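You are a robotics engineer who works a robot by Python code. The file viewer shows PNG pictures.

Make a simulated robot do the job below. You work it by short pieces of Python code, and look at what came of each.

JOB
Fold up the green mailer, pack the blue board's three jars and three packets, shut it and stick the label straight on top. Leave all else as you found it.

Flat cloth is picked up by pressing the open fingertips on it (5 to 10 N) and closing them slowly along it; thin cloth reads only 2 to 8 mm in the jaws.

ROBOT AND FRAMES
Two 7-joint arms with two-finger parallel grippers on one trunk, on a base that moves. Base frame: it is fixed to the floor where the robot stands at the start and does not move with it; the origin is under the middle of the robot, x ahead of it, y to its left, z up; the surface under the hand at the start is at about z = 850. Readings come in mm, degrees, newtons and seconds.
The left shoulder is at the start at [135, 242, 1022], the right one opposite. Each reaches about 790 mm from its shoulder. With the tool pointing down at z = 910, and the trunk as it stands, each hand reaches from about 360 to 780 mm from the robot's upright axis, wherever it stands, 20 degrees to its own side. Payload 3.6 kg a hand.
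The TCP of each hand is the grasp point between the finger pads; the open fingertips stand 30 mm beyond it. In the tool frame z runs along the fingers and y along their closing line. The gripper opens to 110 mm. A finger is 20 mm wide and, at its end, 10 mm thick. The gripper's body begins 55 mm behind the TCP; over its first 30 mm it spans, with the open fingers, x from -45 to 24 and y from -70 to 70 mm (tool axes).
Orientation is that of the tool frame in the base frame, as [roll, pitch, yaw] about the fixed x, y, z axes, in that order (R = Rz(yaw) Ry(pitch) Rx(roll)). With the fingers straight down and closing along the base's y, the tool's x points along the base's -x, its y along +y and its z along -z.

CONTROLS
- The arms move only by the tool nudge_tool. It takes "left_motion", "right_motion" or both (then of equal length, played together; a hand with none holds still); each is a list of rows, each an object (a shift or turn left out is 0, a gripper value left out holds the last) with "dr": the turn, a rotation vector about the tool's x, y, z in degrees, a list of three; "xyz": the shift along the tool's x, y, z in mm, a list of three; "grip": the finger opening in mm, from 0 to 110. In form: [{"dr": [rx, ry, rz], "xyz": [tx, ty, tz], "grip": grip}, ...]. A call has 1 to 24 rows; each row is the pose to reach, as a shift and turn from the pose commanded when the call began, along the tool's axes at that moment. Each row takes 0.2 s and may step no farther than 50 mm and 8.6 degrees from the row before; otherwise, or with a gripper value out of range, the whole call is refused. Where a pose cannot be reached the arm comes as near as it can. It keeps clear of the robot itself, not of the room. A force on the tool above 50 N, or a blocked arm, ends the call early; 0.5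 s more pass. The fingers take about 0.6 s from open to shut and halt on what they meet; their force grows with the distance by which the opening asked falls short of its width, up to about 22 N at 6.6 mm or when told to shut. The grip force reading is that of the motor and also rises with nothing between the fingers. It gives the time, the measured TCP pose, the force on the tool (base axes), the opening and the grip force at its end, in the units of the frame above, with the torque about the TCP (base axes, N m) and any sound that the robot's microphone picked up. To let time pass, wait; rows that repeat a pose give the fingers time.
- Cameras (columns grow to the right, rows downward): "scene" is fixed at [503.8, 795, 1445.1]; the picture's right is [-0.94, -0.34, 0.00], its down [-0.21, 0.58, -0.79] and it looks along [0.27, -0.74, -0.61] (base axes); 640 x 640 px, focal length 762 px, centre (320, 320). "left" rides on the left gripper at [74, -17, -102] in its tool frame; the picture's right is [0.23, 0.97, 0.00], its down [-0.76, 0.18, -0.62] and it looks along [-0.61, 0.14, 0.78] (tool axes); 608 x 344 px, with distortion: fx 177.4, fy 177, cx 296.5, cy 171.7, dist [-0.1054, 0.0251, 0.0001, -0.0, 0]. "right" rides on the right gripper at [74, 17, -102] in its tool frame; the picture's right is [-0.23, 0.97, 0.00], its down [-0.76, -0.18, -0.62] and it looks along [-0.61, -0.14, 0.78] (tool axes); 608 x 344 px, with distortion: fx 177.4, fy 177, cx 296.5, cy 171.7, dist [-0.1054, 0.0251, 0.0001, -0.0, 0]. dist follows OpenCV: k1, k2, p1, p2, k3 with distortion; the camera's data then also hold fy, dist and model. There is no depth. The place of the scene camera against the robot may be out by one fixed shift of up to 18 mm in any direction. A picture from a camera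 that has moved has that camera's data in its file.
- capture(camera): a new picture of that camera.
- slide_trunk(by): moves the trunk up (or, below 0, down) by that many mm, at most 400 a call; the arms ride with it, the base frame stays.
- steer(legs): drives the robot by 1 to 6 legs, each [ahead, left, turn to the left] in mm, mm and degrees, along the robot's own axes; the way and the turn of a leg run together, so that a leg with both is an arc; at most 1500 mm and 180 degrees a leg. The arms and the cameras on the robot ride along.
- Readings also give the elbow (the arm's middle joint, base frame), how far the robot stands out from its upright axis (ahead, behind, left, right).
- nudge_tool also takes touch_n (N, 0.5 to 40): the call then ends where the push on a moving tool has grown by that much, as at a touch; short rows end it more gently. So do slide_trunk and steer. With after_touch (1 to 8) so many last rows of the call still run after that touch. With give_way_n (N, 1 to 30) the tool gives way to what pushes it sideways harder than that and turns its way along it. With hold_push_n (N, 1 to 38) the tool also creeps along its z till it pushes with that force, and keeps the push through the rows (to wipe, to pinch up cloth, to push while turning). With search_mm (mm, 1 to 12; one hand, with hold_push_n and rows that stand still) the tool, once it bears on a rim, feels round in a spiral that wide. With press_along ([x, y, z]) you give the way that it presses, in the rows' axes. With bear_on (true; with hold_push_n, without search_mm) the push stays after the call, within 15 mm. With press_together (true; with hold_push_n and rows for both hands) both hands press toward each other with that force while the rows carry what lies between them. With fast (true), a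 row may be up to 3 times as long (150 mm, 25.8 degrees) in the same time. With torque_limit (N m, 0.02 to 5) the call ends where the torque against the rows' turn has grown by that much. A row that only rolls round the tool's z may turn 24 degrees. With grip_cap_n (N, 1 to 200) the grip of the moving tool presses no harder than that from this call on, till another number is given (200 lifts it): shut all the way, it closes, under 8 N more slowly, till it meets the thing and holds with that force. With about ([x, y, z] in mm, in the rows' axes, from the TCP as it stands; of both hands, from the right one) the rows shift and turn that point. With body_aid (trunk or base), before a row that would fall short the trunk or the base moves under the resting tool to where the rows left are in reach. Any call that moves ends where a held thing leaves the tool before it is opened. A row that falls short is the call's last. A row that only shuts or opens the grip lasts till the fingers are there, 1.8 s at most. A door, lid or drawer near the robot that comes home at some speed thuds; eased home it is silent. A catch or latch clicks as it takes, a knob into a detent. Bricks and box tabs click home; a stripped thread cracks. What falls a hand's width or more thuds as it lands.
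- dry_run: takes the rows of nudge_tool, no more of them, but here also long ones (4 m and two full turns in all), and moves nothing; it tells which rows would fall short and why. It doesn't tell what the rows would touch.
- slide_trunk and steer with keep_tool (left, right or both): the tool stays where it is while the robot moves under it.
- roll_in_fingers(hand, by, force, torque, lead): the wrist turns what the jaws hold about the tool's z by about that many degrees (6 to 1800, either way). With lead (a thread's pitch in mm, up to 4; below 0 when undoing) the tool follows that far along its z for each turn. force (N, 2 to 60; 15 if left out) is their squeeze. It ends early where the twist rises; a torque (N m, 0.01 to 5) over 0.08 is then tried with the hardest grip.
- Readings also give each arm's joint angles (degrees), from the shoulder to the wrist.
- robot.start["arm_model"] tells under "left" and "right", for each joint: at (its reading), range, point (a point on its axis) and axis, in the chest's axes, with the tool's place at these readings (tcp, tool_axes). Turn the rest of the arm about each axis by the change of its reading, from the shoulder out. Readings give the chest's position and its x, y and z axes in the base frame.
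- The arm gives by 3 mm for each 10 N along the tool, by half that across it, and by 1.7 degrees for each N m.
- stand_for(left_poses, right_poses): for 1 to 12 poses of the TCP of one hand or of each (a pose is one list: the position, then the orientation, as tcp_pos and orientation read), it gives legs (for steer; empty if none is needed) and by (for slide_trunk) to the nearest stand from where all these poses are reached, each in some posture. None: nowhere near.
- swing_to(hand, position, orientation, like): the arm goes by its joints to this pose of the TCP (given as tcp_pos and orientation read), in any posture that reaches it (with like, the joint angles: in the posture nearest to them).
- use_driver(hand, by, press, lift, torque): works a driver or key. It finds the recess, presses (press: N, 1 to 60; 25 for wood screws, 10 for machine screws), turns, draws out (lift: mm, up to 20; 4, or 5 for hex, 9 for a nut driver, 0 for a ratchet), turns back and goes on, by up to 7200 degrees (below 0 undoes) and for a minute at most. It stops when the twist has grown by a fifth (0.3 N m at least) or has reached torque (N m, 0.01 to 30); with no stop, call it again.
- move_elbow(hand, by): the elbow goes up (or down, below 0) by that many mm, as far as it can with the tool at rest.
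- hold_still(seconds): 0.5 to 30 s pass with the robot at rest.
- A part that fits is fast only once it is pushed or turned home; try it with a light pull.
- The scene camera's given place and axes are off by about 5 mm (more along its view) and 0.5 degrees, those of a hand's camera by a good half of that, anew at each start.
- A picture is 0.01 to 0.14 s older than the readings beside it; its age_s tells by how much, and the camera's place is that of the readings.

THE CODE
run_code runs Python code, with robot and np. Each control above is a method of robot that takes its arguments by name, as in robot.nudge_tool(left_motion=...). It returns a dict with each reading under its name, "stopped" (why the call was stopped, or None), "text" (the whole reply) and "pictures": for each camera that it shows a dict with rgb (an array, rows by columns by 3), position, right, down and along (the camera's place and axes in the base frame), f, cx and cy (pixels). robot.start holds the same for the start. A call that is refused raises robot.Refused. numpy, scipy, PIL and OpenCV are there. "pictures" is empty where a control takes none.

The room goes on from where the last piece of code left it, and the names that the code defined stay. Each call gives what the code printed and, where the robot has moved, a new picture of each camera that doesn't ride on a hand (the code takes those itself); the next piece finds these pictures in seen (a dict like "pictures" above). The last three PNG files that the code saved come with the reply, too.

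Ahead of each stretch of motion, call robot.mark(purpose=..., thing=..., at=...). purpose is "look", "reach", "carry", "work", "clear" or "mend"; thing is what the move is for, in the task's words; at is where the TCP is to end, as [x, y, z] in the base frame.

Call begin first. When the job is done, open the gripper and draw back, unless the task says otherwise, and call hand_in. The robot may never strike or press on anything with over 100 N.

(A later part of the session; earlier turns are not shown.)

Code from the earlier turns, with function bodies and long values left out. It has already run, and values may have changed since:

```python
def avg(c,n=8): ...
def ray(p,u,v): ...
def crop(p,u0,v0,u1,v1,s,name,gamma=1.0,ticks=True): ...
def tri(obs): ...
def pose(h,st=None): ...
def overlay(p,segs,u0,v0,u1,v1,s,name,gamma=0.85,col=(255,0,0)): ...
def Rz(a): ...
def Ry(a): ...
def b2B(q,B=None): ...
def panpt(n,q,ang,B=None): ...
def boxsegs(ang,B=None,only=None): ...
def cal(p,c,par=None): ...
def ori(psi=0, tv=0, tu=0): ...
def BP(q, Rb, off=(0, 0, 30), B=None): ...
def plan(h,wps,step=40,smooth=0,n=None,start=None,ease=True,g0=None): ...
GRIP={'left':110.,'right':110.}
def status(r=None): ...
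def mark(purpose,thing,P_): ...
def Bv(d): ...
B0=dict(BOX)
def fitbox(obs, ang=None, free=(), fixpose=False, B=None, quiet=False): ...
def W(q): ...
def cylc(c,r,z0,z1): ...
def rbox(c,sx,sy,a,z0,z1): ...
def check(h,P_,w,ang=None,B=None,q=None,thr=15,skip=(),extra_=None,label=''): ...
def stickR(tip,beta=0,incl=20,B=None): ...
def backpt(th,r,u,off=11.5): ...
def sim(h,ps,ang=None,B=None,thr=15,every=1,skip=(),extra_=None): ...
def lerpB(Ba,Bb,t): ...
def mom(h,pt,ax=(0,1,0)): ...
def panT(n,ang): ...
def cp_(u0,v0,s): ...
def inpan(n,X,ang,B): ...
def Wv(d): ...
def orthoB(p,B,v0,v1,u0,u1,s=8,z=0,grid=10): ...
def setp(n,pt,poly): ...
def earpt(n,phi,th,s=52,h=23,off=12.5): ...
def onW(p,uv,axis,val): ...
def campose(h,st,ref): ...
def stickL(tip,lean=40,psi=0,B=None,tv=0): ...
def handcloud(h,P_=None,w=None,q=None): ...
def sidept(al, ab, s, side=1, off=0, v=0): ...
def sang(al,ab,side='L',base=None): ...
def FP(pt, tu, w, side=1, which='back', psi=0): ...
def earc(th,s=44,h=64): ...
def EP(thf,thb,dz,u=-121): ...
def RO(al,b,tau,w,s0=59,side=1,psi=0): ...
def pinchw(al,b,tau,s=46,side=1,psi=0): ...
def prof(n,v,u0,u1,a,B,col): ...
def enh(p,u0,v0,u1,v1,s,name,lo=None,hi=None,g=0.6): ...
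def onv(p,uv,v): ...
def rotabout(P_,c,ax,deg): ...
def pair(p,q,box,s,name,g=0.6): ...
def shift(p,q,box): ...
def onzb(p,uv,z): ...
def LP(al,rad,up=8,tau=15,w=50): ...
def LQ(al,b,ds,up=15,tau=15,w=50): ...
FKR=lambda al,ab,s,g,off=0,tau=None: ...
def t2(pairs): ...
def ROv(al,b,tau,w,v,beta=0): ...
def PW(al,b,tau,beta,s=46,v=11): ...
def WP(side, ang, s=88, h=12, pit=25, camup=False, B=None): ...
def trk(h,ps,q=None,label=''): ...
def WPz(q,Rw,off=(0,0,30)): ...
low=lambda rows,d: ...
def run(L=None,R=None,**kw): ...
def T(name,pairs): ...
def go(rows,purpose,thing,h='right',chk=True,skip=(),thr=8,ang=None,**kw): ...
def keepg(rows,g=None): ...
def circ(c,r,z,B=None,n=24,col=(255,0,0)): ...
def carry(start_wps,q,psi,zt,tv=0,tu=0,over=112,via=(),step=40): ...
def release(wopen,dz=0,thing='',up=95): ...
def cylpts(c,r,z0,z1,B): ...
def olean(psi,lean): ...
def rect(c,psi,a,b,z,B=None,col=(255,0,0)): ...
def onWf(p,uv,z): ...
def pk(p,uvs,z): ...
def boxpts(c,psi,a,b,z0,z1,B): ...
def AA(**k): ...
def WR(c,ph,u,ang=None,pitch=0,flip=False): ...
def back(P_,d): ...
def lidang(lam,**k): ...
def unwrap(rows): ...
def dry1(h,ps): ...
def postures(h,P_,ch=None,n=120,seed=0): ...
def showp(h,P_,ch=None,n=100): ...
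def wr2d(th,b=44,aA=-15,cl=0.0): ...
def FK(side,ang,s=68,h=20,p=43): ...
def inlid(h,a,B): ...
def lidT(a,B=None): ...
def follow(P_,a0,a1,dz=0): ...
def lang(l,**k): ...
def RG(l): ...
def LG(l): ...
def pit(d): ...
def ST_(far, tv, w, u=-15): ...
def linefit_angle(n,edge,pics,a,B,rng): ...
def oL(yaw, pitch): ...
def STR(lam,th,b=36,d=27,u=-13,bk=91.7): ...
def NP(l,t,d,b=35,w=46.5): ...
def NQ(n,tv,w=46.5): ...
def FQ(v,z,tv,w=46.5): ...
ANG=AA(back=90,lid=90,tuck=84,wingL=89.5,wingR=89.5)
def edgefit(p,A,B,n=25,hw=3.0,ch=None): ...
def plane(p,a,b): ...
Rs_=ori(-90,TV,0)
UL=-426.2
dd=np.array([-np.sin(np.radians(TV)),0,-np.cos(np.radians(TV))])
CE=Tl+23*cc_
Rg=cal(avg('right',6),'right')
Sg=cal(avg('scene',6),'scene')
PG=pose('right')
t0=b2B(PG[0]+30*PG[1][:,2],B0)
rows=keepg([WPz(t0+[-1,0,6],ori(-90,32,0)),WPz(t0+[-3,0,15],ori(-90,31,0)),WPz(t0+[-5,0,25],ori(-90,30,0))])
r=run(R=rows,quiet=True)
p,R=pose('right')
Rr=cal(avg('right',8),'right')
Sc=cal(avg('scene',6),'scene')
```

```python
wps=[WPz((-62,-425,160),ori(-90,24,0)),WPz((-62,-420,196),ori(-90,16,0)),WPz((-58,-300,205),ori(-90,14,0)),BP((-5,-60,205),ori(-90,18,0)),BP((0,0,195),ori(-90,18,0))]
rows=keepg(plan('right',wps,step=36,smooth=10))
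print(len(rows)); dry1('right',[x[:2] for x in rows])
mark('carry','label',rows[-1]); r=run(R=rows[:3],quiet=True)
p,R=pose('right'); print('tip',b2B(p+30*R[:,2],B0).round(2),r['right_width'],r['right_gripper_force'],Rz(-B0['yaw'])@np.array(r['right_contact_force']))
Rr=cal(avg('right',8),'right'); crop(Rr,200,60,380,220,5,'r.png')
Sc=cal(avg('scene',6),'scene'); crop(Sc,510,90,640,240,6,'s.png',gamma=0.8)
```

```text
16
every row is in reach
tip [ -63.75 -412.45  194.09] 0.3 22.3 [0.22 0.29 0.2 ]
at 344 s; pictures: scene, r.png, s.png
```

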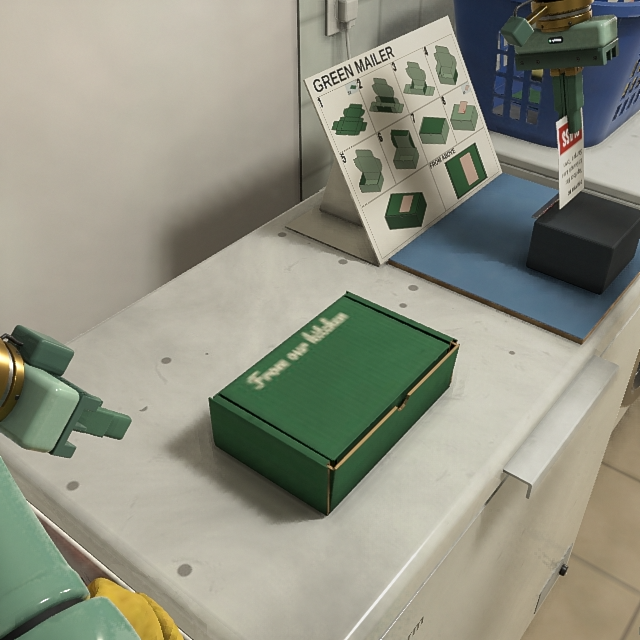

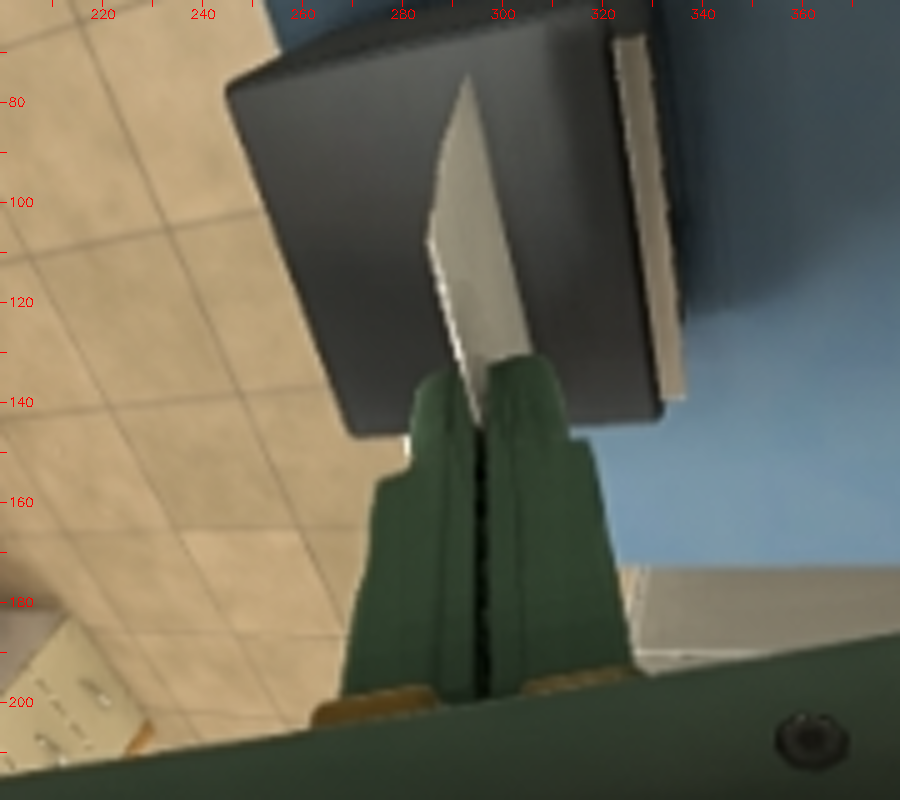

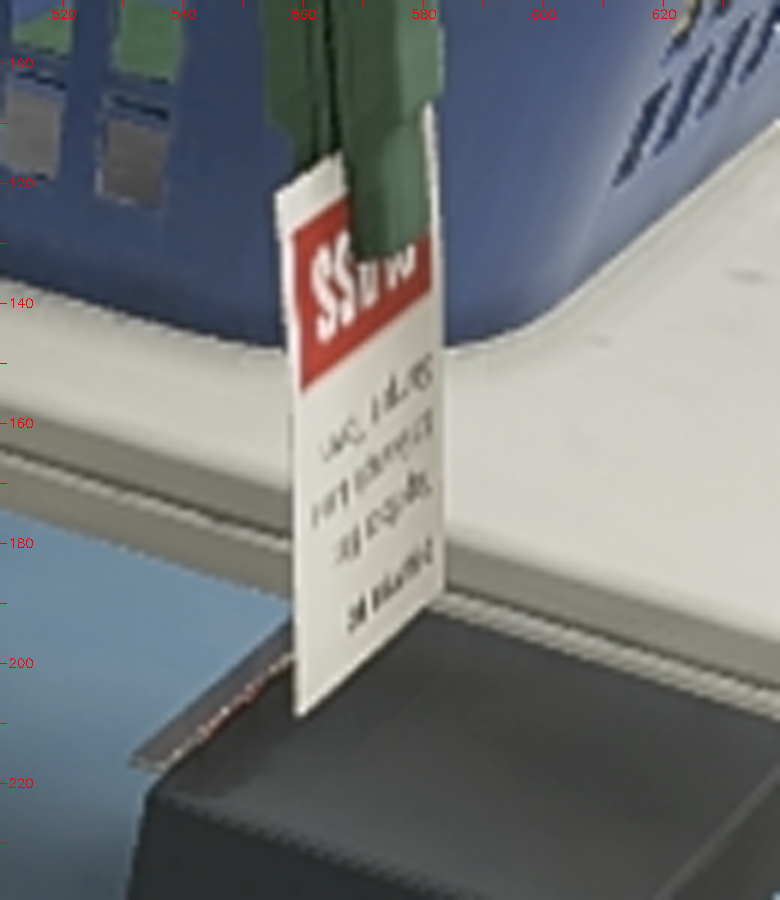

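```python
p,R=pose('right')
def tl_(X): return (R.T@(X-p)-[0,0,30]).round(1)
for nm,s_,r_ in(('TL',(555.3,121.7),(293,74.5)),('BL',(559,208.7),(285,107.5))):
    X,e=tri([(Sc,s_),(Rr,r_)]); print(nm,tl_(X),W(X),np.round(e,1))
def onplane(pic,uv,ax,val):
    o,d=ray(pic,*uv); ot=R.T@(o-p); dt=R.T@d; return (ot+dt*(val-ot[ax])/dt[ax]-[0,0,30]).round(1)
print('BR',onplane(Sc,(583.5,188),0,-38),'TR',onplane(Sc,(580.5,106.5),0,-38),'TL',onplane(Rr,(293,74.5),0,38),'BL',onplane(Rr,(285,107.5),0,38))
c35=cp_(190,270,3.5)
obs=[(Sc,'base',(-75.7,116.7,-2),c35(481,859)),(Sc,'base',(75.7,116.7,-2),c35(89,613)),(Sc,'base',(-75.7,-116.7,-2),c35(909,406)),(Sc,'outR',(75.7,-184.7,-2.3),c35(549,75)),(Sc,'outL',(75.7,184.7,-2.3),c35(66,447)),
(Sc,'front',(-142.2,-113,-1),c35(941,261)),(Sc,'front',(-142.2,113,-1),c35(503,696)),(Sc,'lid',(143.6,105.3,-2.3),c35(104,431)),(Sc,'lid',(286,105.3,-2.3),c35(503,665))]
B6,a6=fitbox(obs,ang=ANG,free=('front','lid')); print(b2B(np.array([B6['x'],B6['y'],B6['z']])), B6['yaw']-B0['yaw'])
print(b2B(panpt('lid',(286,0,-2.3),a6,B6),B6),b2B(panpt('lid',(143.6,0,-2.3),a6,B6),B6))
```

```text
TL [ 52.7   2.7 -28.9] [ -53.1 -359.6  221. ] [7.5 7.5]
BL [13.5 -1.4 90.7] [ -89.9 -399.2  107.2] [17.5 17.5]
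BR [-38.    5.   90.1] TR [-38.    2.5 -21.5] TL [38.   2.6 95.2] BL [ 38.   -0.3 -23.6]
{'x': 681.1, 'y': 229.0, 'yaw': -18.0, 'z': 852.6} {'front': 84.9, 'lid': 92.1} res [ 1.   1.7 -0.5  0.4  1.2  1.1 -0.3 -0.2  0.4 -0.1 -0.1 -0.8  0.9 -0.5 -1.2 -2.1 -3.1 -0. ]
[1.21 0.33 0.  ] 0.815681623512738
[-68.84  -0.    64.44] [73.47 -0.   69.6 ]
at 344 s; pictures: none, as the robot has not moved
```

```python
for nm,s_,r_ in(('TL',(555.3,121.7),(285,107.5)),('BL',(559,208.7),(293,74.5))):
    X,e=tri([(Sc,s_),(Rr,r_)]); print(nm,tl_(X),W(X),np.round(e,1))
BOX=B6
wps=[WPz((-58,-300,205),ori(-90,15,0)),BP((-22,-70,200),ori(-90,20,0)),BP((-20,0,185),ori(-90,22,0))]
rows=keepg(plan('right',wps,step=40,smooth=12))
test=[BP((-18,0,150),ori(-90,22,0)),BP((10,0,105),ori(-90,20,0)),BP((28,0,80),ori(-90,18,0))]
dry1('right',[x[:2] for x in rows]+test)
for tv in(10,14,22):
    print(tv,end=' '); dry1('right',[x[:2] for x in rows[::3]]+[BP((-18,0,150),ori(-90,22,0)),BP((30,0,78),ori(-90,tv,0))])
```

```text
TL [ 39.2   0.5 -26.8] [ -55.8 -373.2  219.6] [0.4 0.4]
BL [39.5  3.7 87.6] [ -84.1 -373.2  108.7] [0.8 0.8]
every row is in reach
10 every row is in reach
14 every row is in reach
22 right hand would fall short: row 6 (row 6: the arm is stretched; short by 32.0 mm and 0.0 degrees; the last pose is in reach with the trunk moved by -50.0 mm; with body_aid the robot looks for a place from which the rows are in reach)
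at 344 s; pictures: scene
```

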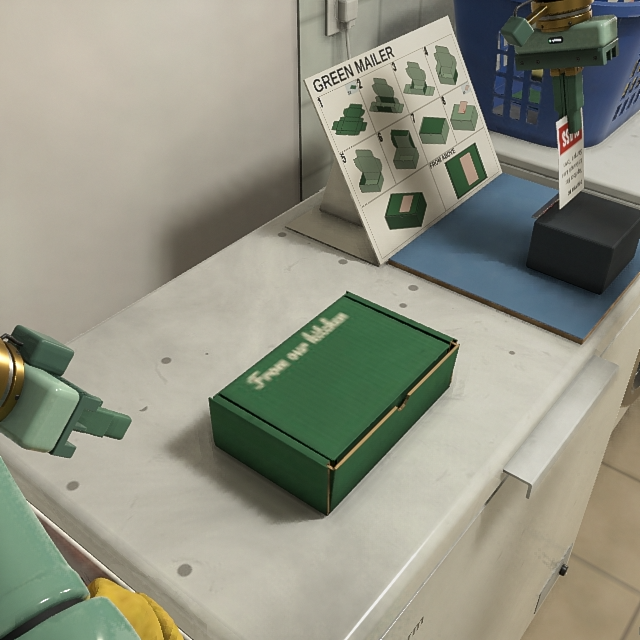

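```python
wps=[WPz((-58,-300,205),ori(-90,16,0)),BP((-24,-80,195),ori(-90,22,0)),BP((-23,-1,178),ori(-90,24,0)),BP((-23,-1,162),ori(-90,24,0))]
rows=keepg(plan('right',wps,step=38,smooth=10))
lay=[BP((-21,-1,149),ori(-90,24,0)),BP((-1,-1,136.5),ori(-90,22,0)),BP((12.7,-1,120),ori(-90,19,0)),BP((19.4,-1,102),ori(-90,17,0)),BP((25,-1,88),ori(-90,15,0)),BP((27.6,-1,80),ori(-90,14,0))]
dry1('right',[x[:2] for x in rows]+lay)
r=go(rows,'carry','label',thr=8)
p,R=pose('right')
Rr=cal(avg('right',8),'right'); Sc=cal(avg('scene',6),'scene'); Lc=cal(avg('left',8),'left')
a1=AA(front=85,lid=90); tg=rect((2.3,0),0,76.5,114,69.6,B=BOX,col=(255,255,0))
sg=boxsegs(a1,BOX,only=('lid','front','stripL','stripR'))+tg
overlay(Sc,sg,190,230,490,540,3.2,'s.png',gamma=0.7); overlay(Rr,sg,150,0,470,215,3.6,'r.png',gamma=0.7); overlay(Lc,sg,160,60,320,220,6,'l.png',gamma=0.7)
```

```text
every row is in reach
carry label t 347.4 tipW [-45.6  13.7 166.2] box [-23.3  -0.9 166.2] w 0.3 gf 21.9 F [-1.2 -0.2  0.2] [ 116   -8 -106   40 -100  136  -93]
at 347 s; pictures: scene, s.png, r.png, l.png
```

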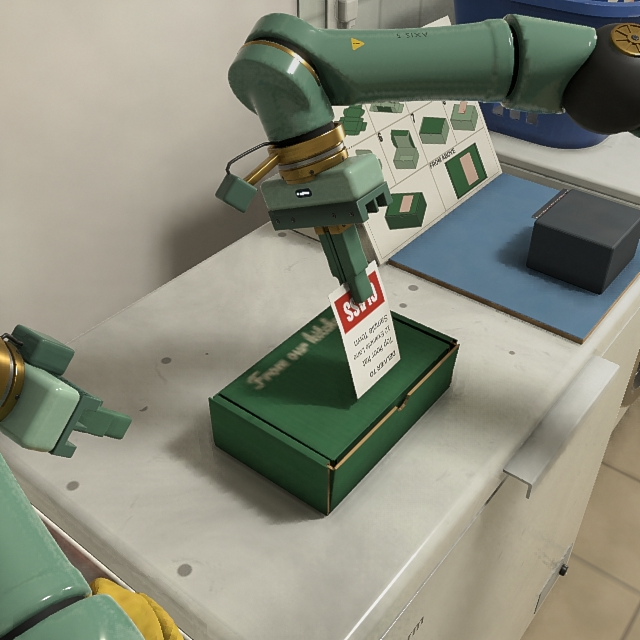

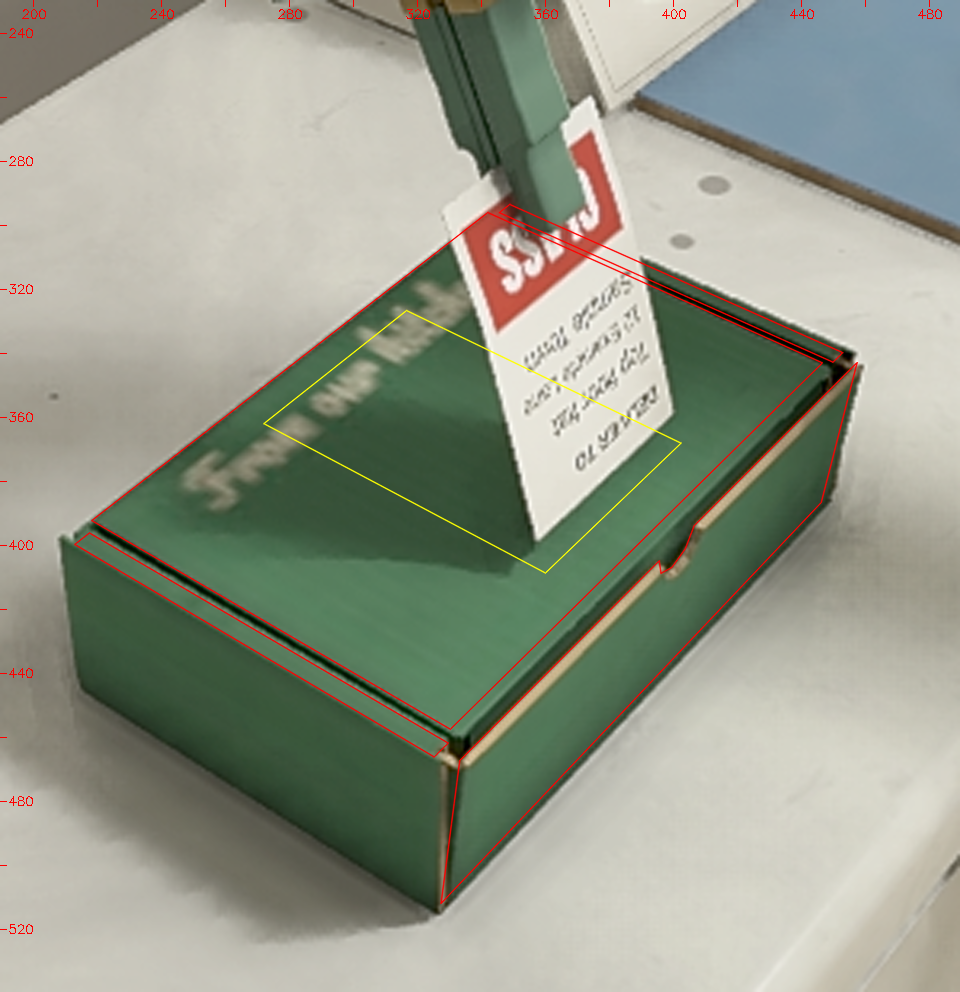

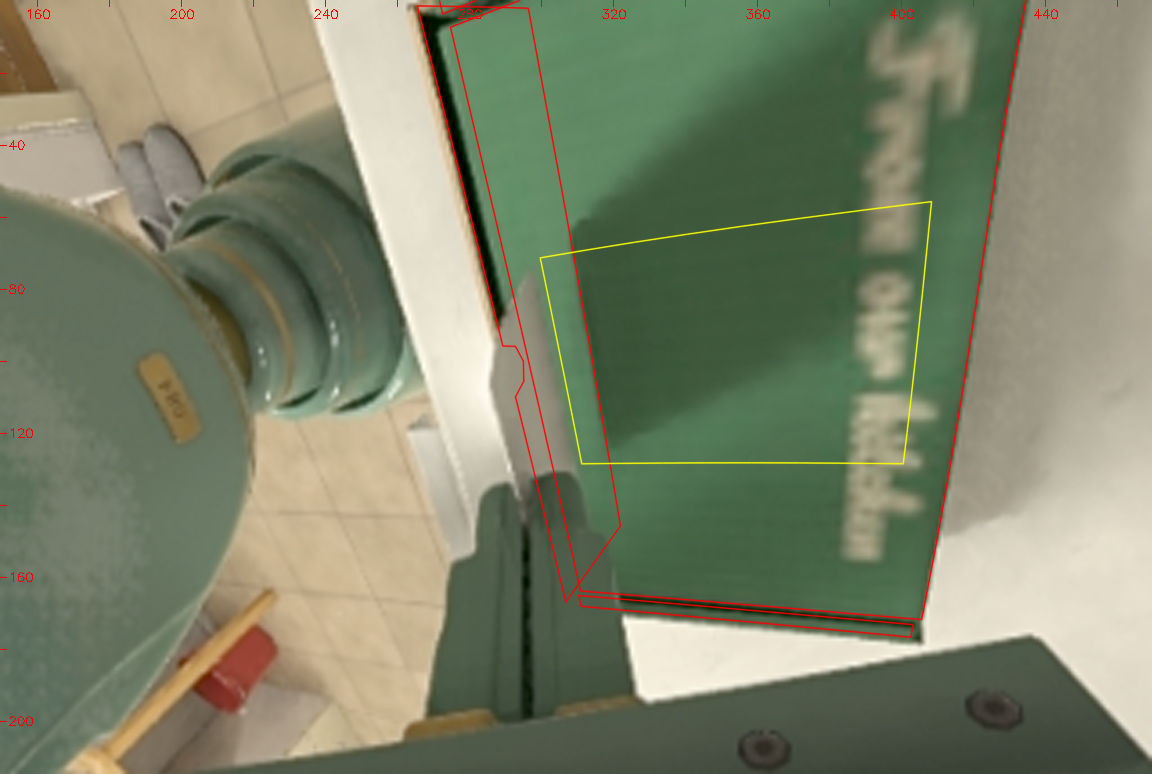

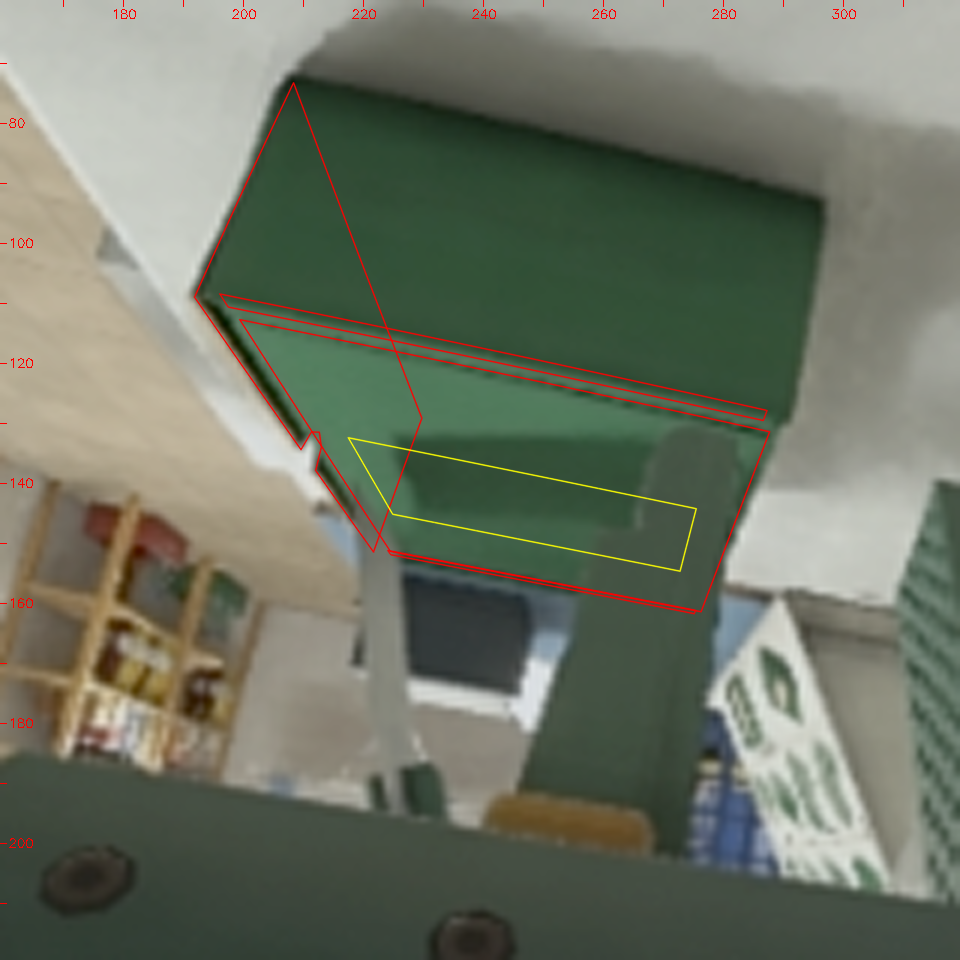

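```python
def onB(pic,uv,z,ax=2):
    o,d=ray(pic,*uv); ob=b2B(o); db=Rz(-BOX['yaw'])@d; return ob+db*(z-ob[ax])/db[ax]
c36=cp_(150,0,3.6); c32=cp_(190,230,3.2)
def ln(pic,A,B,z,nm,hw=2.5):
    P_=np.array([onB(pic,uv,z) for uv in edgefit(pic,A,B,hw=hw)]); d=np.linalg.svd(P_[:,:2]-P_[:,:2].mean(0))[2][0]; a=(np.degrees(np.arctan2(d[1],d[0]))+45)%90-45
    print(nm,P_[:3].mean(0).round(1),P_[-3:].mean(0).round(1),'ang',round(a,2))
ln(Rr,c36(1023,20),c36(927,600),69,'hinge R'); ln(Rr,c36(630,614),c36(915,640),69.5,'right wall R')
ln(Sc,c32(105,510),c32(430,255),69,'hinge S'); ln(Sc,c32(92,695),c32(430,908),-2.3,'left base S'); ln(Sc,c32(450,903),c32(825,508),-2.3,'front base S')
print('BL',t2([(Sc,c32(536,543)),(Rr,c36(534,260))]))
bl=t2([(Sc,c32(536,543)),(Rr,c36(534,260))])[0]
print('BR',onB(Sc,c32(675,413),bl[2]).round(1),'TL',onB(Sc,c32(441,209),bl[1],1).round(1))
print('lid corner',t2([(Sc,c32(457,737)),(Rr,c36(438,22))]))
status()
```

```text
hinge R [73.9 67.8 69. ] [ 73.8 -83.3  69. ] ang -0.08
right wall R [ -39.9 -116.5   69.5] [  68.2 -116.3   69.5] ang 0.19
hinge S [72.6 94.  69. ] [ 72.5 -61.3  69. ] ang -0.06
left base S [ 64.4 116.6  -2.3] [-64.8 116.8  -2.3] ang -0.11
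front base S [-74.1 102.8  -2.3] [ -74.2 -101.4   -2.3] ang -0.03
BL (array([-51.5,  39.7,  81.4]), [0.1, 0.1])
BR [-51.7 -37.7  81.4] TL [-14.1  39.7 190.4]
lid corner (array([-72.4, 107.2,  68. ]), [0.3, 0.3])
left  tip[ 70.9 233.8 136.1] z_ax[ 0.01 -0.64 -0.77] y_ax[ 1.    0.02 -0.  ] F[ 0.7 -0.2 -0.5] T[-0.02 -0.02  0.01] w=25.7 gf=0.1 q=[  78   39  -39   65  139 -123  -22]
right tip[-23.3  -0.9 166.2] z_ax[-0.41  0.   -0.91] y_ax[ 0.91  0.   -0.41] F[-1.2 -0.2  0.2] T[-0.03  0.01 -0.02] w=0.3 gf=21.9 q=[ 116   -8 -106   40 -100  136  -93]
at 347 s; pictures: none, as the robot has not moved
```

```python
UU=-1.7
lay=keepg([BP((v,UU,z),ori(-90,tv,0)) for v,z,tv in((-27,159,24),(-27.3,152,24),(-21,148.5,23.5),(-12,144,23),(-1,136,22),(7,127.5,20.5),(12.7,119.5,19))])
mark('work','label',lay[-1]); r=run(R=lay)
Rr=cal(avg('right',8),'right'); Sc=cal(avg('scene',6),'scene'); Lc=cal(avg('left',8),'left')
tg=rect((0.7,0),0,76.5,114,69,B=BOX,col=(255,255,0))
overlay(Sc,tg,240,250,440,450,5,'s.png',gamma=0.7); overlay(Rr,tg,200,20,470,215,4,'r.png',gamma=0.7); overlay(Lc,tg,180,100,300,210,8,'l.png',gamma=0.7)
```

```text
t 349.1
left  tip[ 71.  233.9 136. ] z_ax[ 0.01 -0.64 -0.77] y_ax[ 1.    0.02 -0.  ] F[-0.6 -0.5 -0.4] T[-0.01 -0.03  0.01] w=25.7 gf=0.0 q=[  78   39  -39   65  139 -123  -22]
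right tip[ 14.3  -0.4 118.2] z_ax[-0.33  0.   -0.94] y_ax[ 0.94  0.   -0.33] F[-0.1 -0.3 -0.6] T[-0.03  0.02  0.  ] w=0.3 gf=21.8 q=[ 110  -13 -108   28 -102  130  -97]
at 349 s; pictures: scene, s.png, r.png, l.png
```

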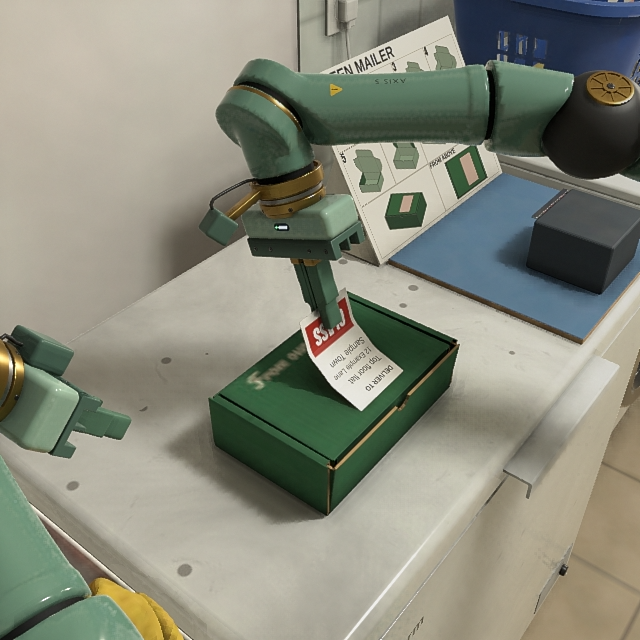

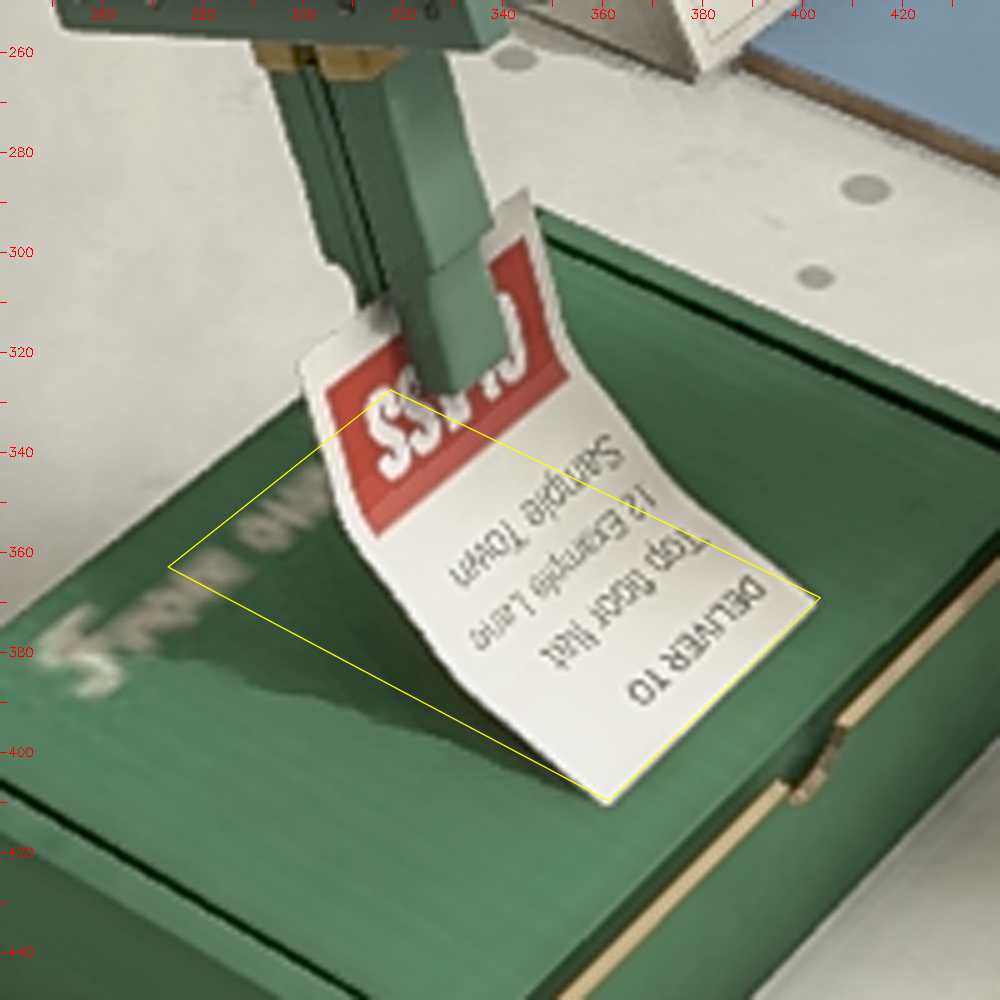

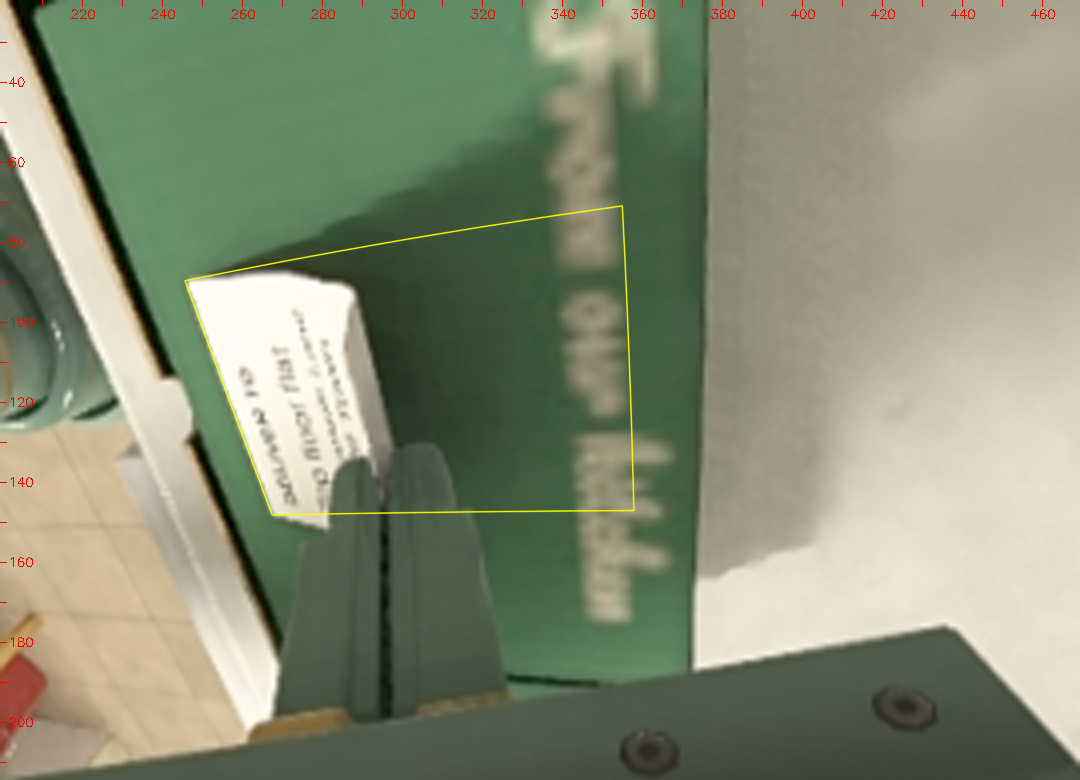

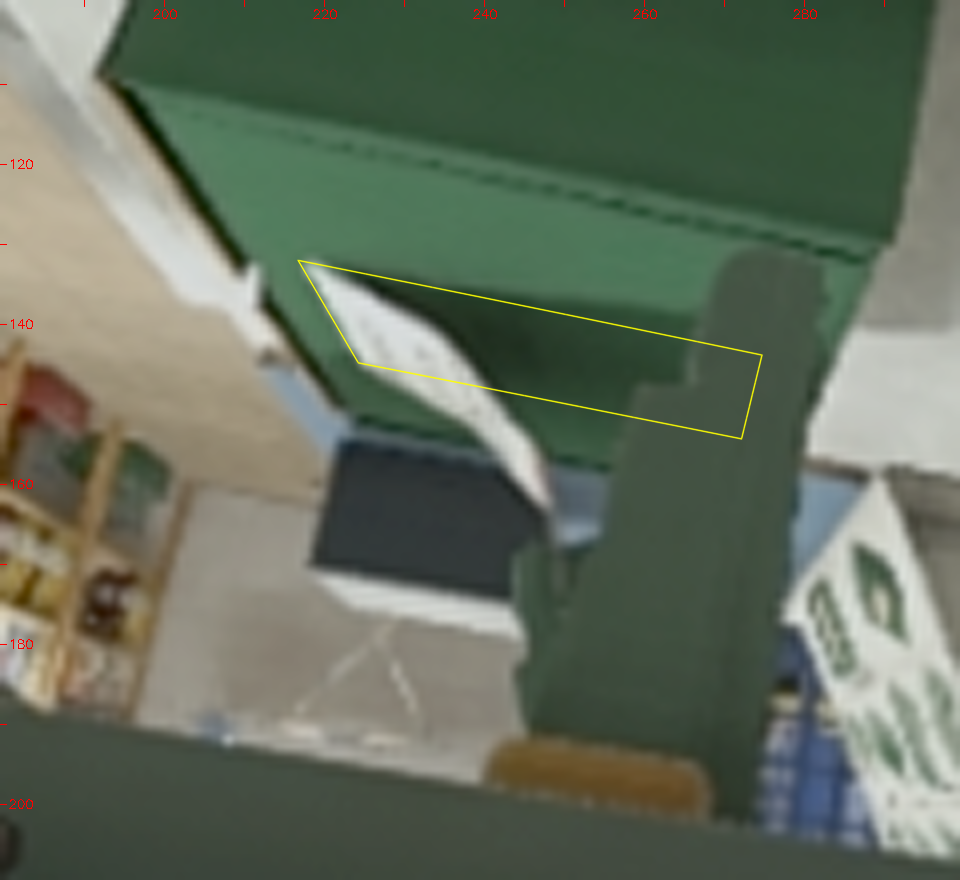

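```python
UU=-1.2
lay=keepg([BP((v,UU,z),ori(-90,tv,0)) for v,z,tv in((18,107.5,17.5),(21.6,95.5,15.5),(23,84,14))])
r=run(R=lay,quiet=True)
Sg=cal(avg('scene',4),'scene')
p,R=pose('right'); print(b2B(p+30*R[:,2]).round(1),r['right_contact_force'])
rel=[BP((24,UU,84),ori(-90,11,0))+(20,),BP((26,UU,84),ori(-90,6,0))+(52,),BP((28,UU,84),ori(-90,1,0))+(84,)]
mark('clear','label',rel[-1]); r=run(R=rel)
Rr=cal(avg('right',8),'right'); Sc=cal(avg('scene',6),'scene'); Lc=cal(avg('left',8),'left')
overlay(Sc,tg,240,280,440,450,5,'s.png',gamma=0.7); overlay(Rr,tg,170,20,440,215,4,'r.png',gamma=0.7); overlay(Sg,tg,240,280,440,450,4,'l.png',gamma=0.7)
```

```text
[21.5 -1.5 81.4] [-0.3, -0.1, -0.1]
t 351.2
left  tip[ 71.  234.1 136. ] z_ax[ 0.01 -0.64 -0.77] y_ax[ 1.    0.02 -0.  ] F[ 0.8 -0.3  0.2] T[-0.02 -0.01  0.  ] w=25.7 gf=0.1 q=[  79   39  -39   66  139 -124  -22]
right tip[28.9 -1.2 86.4] z_ax[-0.01 -0.   -1.  ] y_ax[ 1.   -0.   -0.01] F[-1.2 -0.6  0.2] T[-0.   -0.02  0.02] w=84.2 gf=0.0 q=[ 109    1  -99   62 -111  105  -64]
at 351 s; pictures: scene, s.png, r.png, l.png
```

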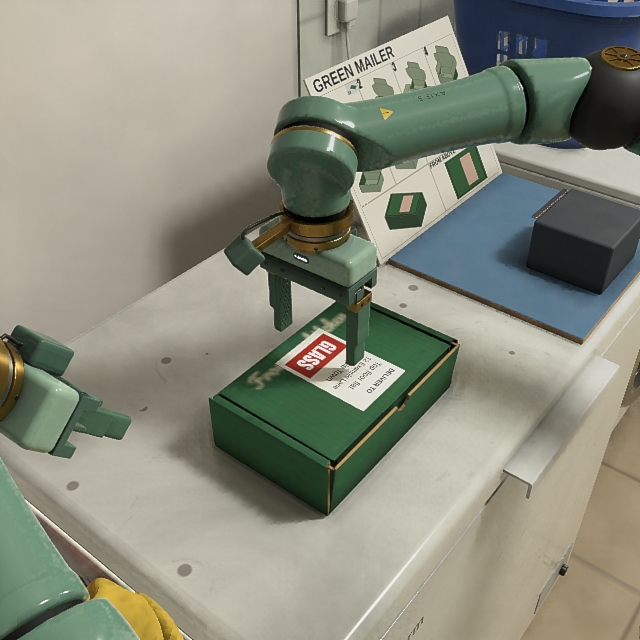

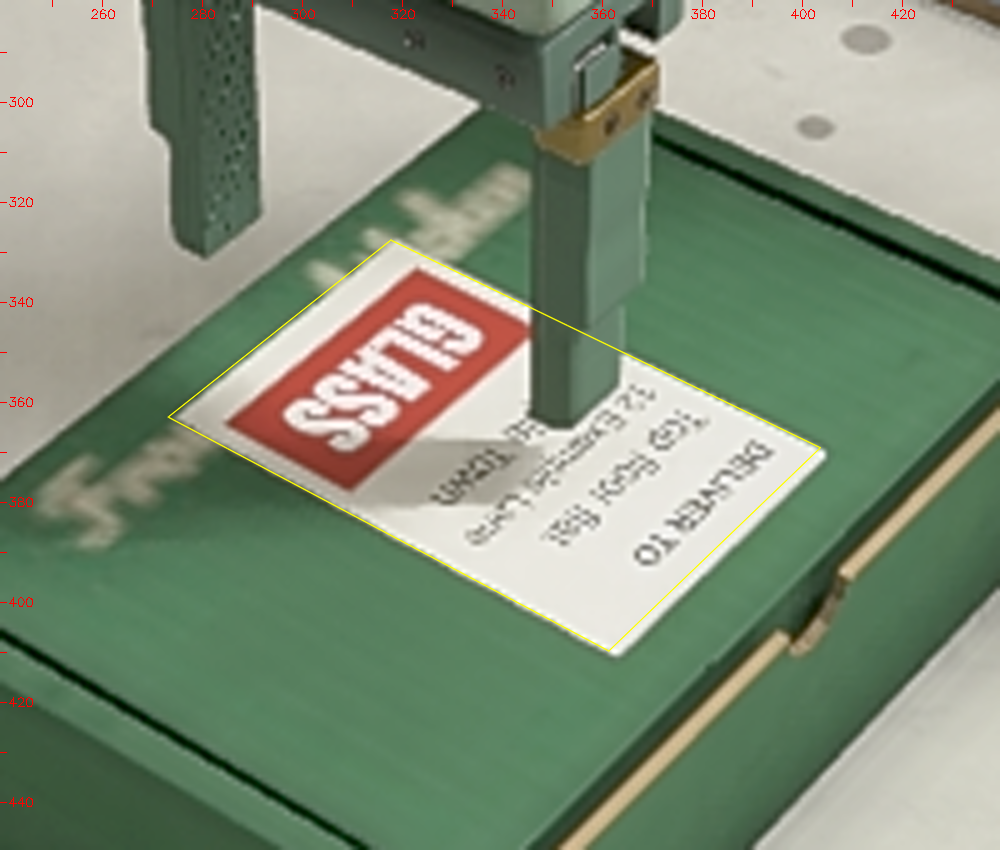

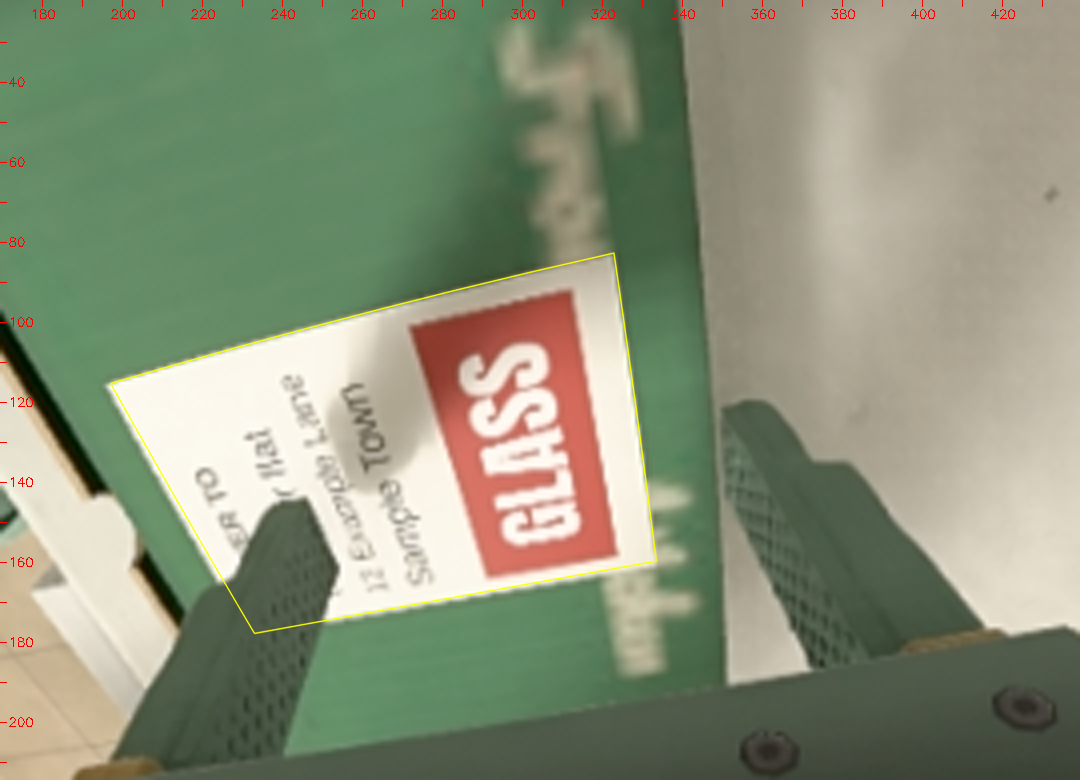

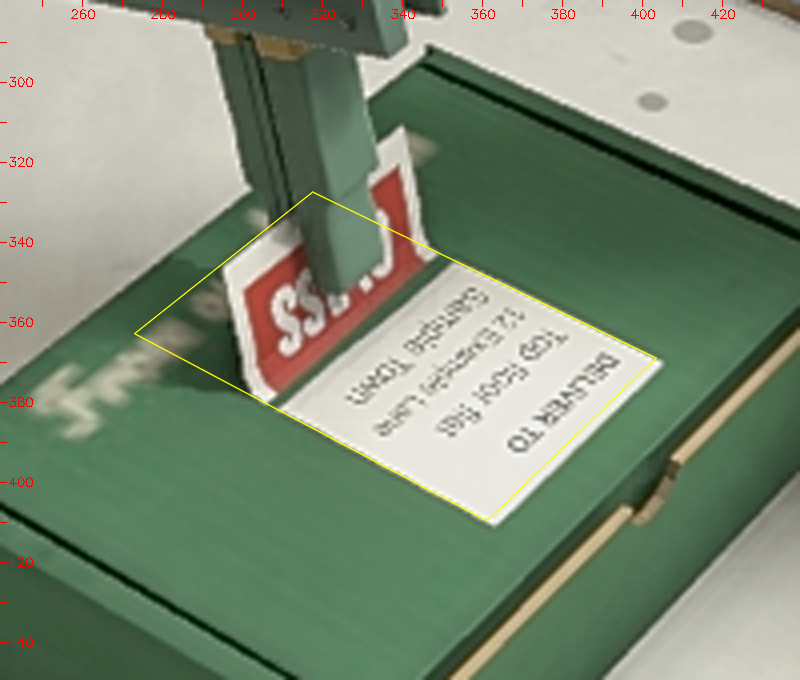

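```python
Rv=ori(-90,0,0)
def ztop(v): return 69.9-(73.5-v)/142.4*1.6
def tipb(): p,R=pose('right'); return b2B(p+30*R[:,2])
rows=[BP((24,-0.5,82),Rv)+(40,),BP((20,0,77),Rv)+(2,),BP((19,0,72.5),Rv)+(2,),BP((19,0,ztop(19)-1.0),Rv)+(2,),BP((19,0,ztop(19)-1.8),Rv)+(2,)]
mark('work','label',rows[-1]); r=run(R=rows,quiet=True)
print(tipb().round(1),r['right_width'],r['right_contact_force'])
Rr=cal(avg('right',4),'right'); overlay(Rr,tg,170,20,440,215,4,'r.png',gamma=0.7)
```

```text
[18.6 -1.5 69.4] 0.0 [0.2, 0.1, 1.3]
at 352 s; pictures: scene, r.png
```

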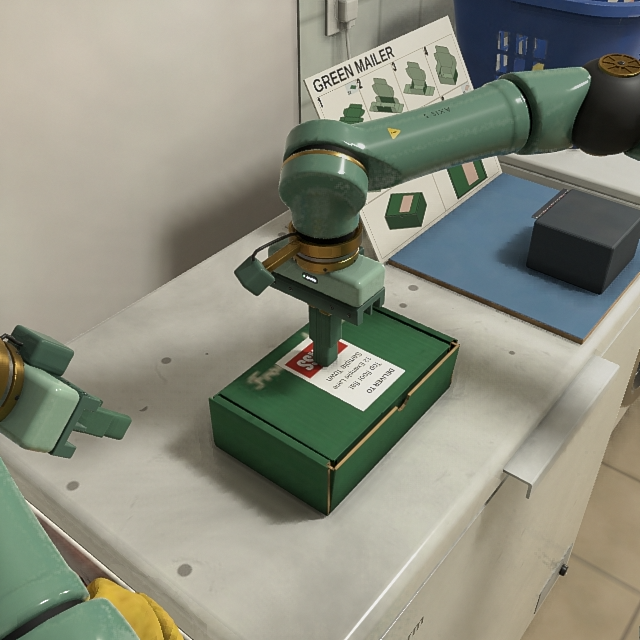

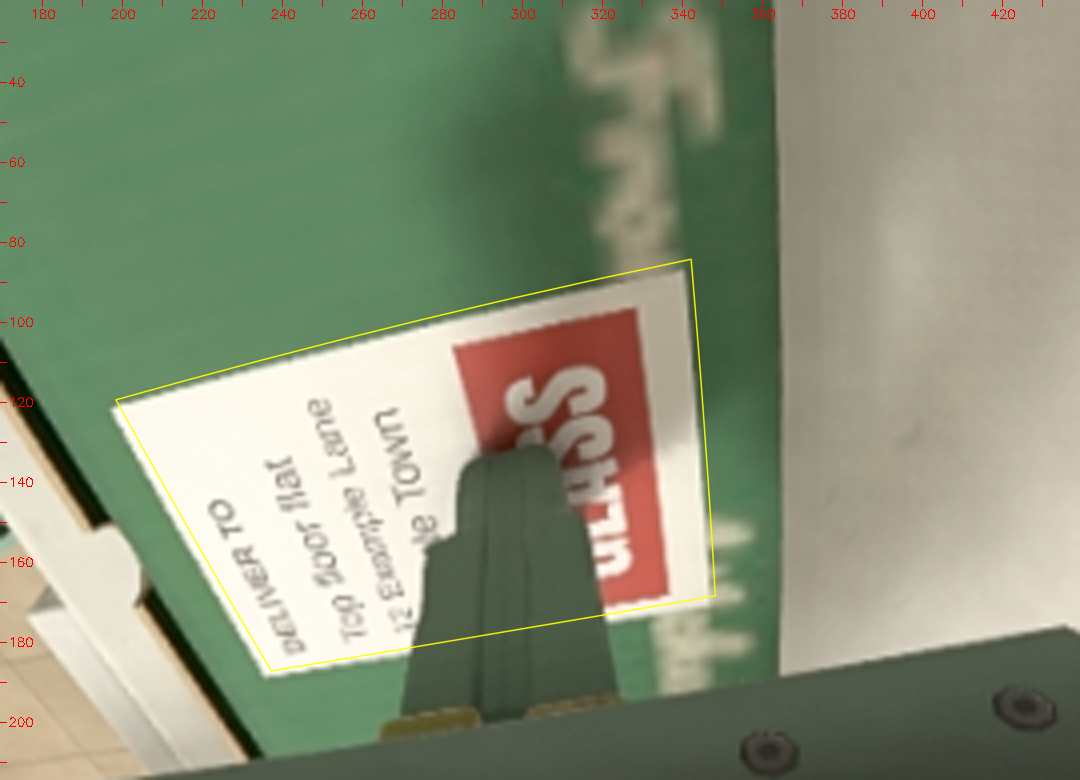

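```python
def rel(ds):
    p,R=pose('right'); return [(p+Bv(d),R,None) for d in ds]
r=run(R=rel([(0,0,-1.5)]),quiet=True); print(tipb().round(1),r['right_contact_force'])
FL=r['right_contact_force'][2]
def dab(v,u,Ft,zmin=None):
    global FL
    t=tipb(); dv,du=v-t[0],u-t[1]; dz=dv/142.4*1.6+0.35*(FL-Ft); up=5+0.35*max(FL,0)
    if zmin is not None: dz=max(dz,zmin-t[2])
    mark('work','label',BP((v,u,t[2]+dz),Rv))
    r=run(R=rel([(0,0,up),(dv,du,up),(dv,du,dz+1.5),(dv,du,dz)]),quiet=True); FL=r['right_contact_force'][2]
    if FL<0.55*Ft and (zmin is None or tipb()[2]>zmin+0.5):
        r=run(R=rel([(0,0,-max(0.8,0.4*(Ft-FL)))]),quiet=True); FL=r['right_contact_force'][2]; print('   more',end='')
    print((v,u),tipb().round(1),r['right_contact_force'],r['stopped']); return r
for v,u,F in((19,28,5),(48,28,6),(48,-1,6),(48,-30,6),(19,-30,5)): 
    r=dab(v,u,F,zmin=67.3)
    if r['stopped']: break
Rr=cal(avg('right',4),'right'); overlay(Rr,tg,170,20,440,215,4,'r.png',gamma=0.7)
```

```text
[18.7 -1.5 69.3] [1.7, 0.5, 3.9]
(19, 28) [18.6 29.2 68.7] [-0.6, 1.8, 6.3] None
(48, 28) [48.3 25.9 68.4] [-2.3, -0.4, 5.3] None
(48, -1) [48.6  0.8 68.2] [-0.8, -0.6, 6.4] None
(48, -30) [ 49.4 -30.5  69.7] [0.9, -1.4, 6.1] None
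(19, -30) [ 18.3 -29.1  67. ] [0.7, -0.4, 2.3] None
at 358 s; pictures: scene, r.png
```

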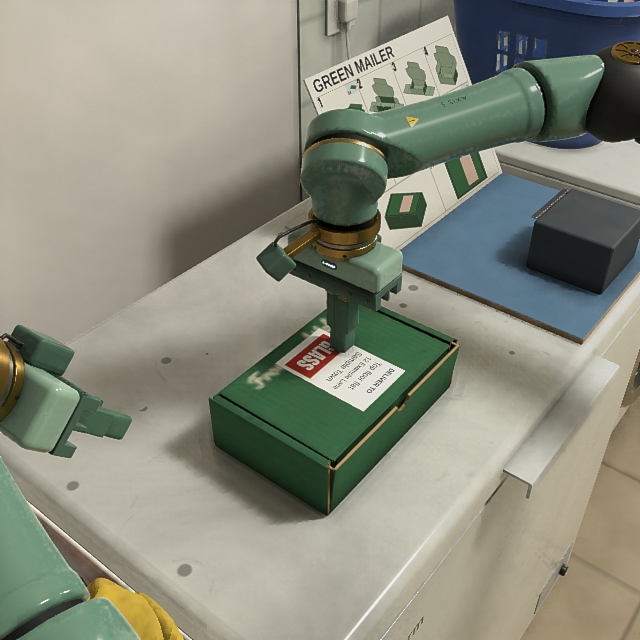

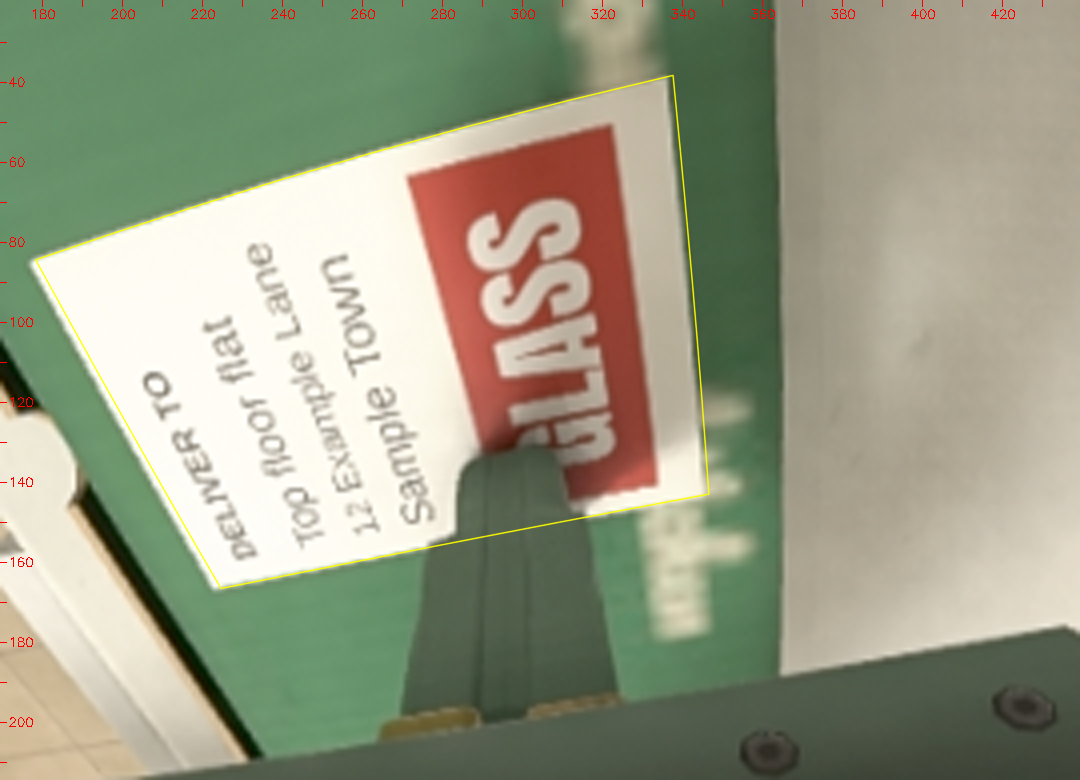

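```python
r=run(R=rel([(0,0,-1.0)]),quiet=True); FL=r['right_contact_force'][2]; print(tipb().round(1),r['right_contact_force'])
for v,u,F in((-19,-30,4.3),(-19,-1,4.3),(-19,28,4.3),(-50,28,3.6),(-50,-1,3.6),(-50,-30,3.6)): 
    r=dab(v,u,F)
    if r['stopped']: break
Rr=cal(avg('right',4),'right'); overlay(Rr,tg,170,20,470,215,4,'r.png',gamma=0.7)
Sc=cal(avg('scene',6),'scene'); crop(Sc,190,270,490,540,3.5,'s.png',gamma=0.6)
```

```text
[ 18.4 -29.1  66.9] [1.8, -1.6, 6.6]
(-19, -30) [-20.2 -30.2  66.8] [-0.3, -0.3, 3.2] None
(-19, -1) [-19.1  -0.8  67.1] [-0.9, -2.2, 4.2] None
(-19, 28) [-19.1  28.   65.7] [-1.3, -0.3, 3.2] None
(-50, 28) [-50.   27.5  64.8] [0.4, 1.6, 2.2] None
(-50, -1) [-49.1   0.8  64.9] [0.8, 1.6, 2.7] None
   more(-50, -30) [-50.6 -31.3  65.5] [0.7, 0.7, 2.3] None
at 365 s; pictures: scene, r.png, s.png
```

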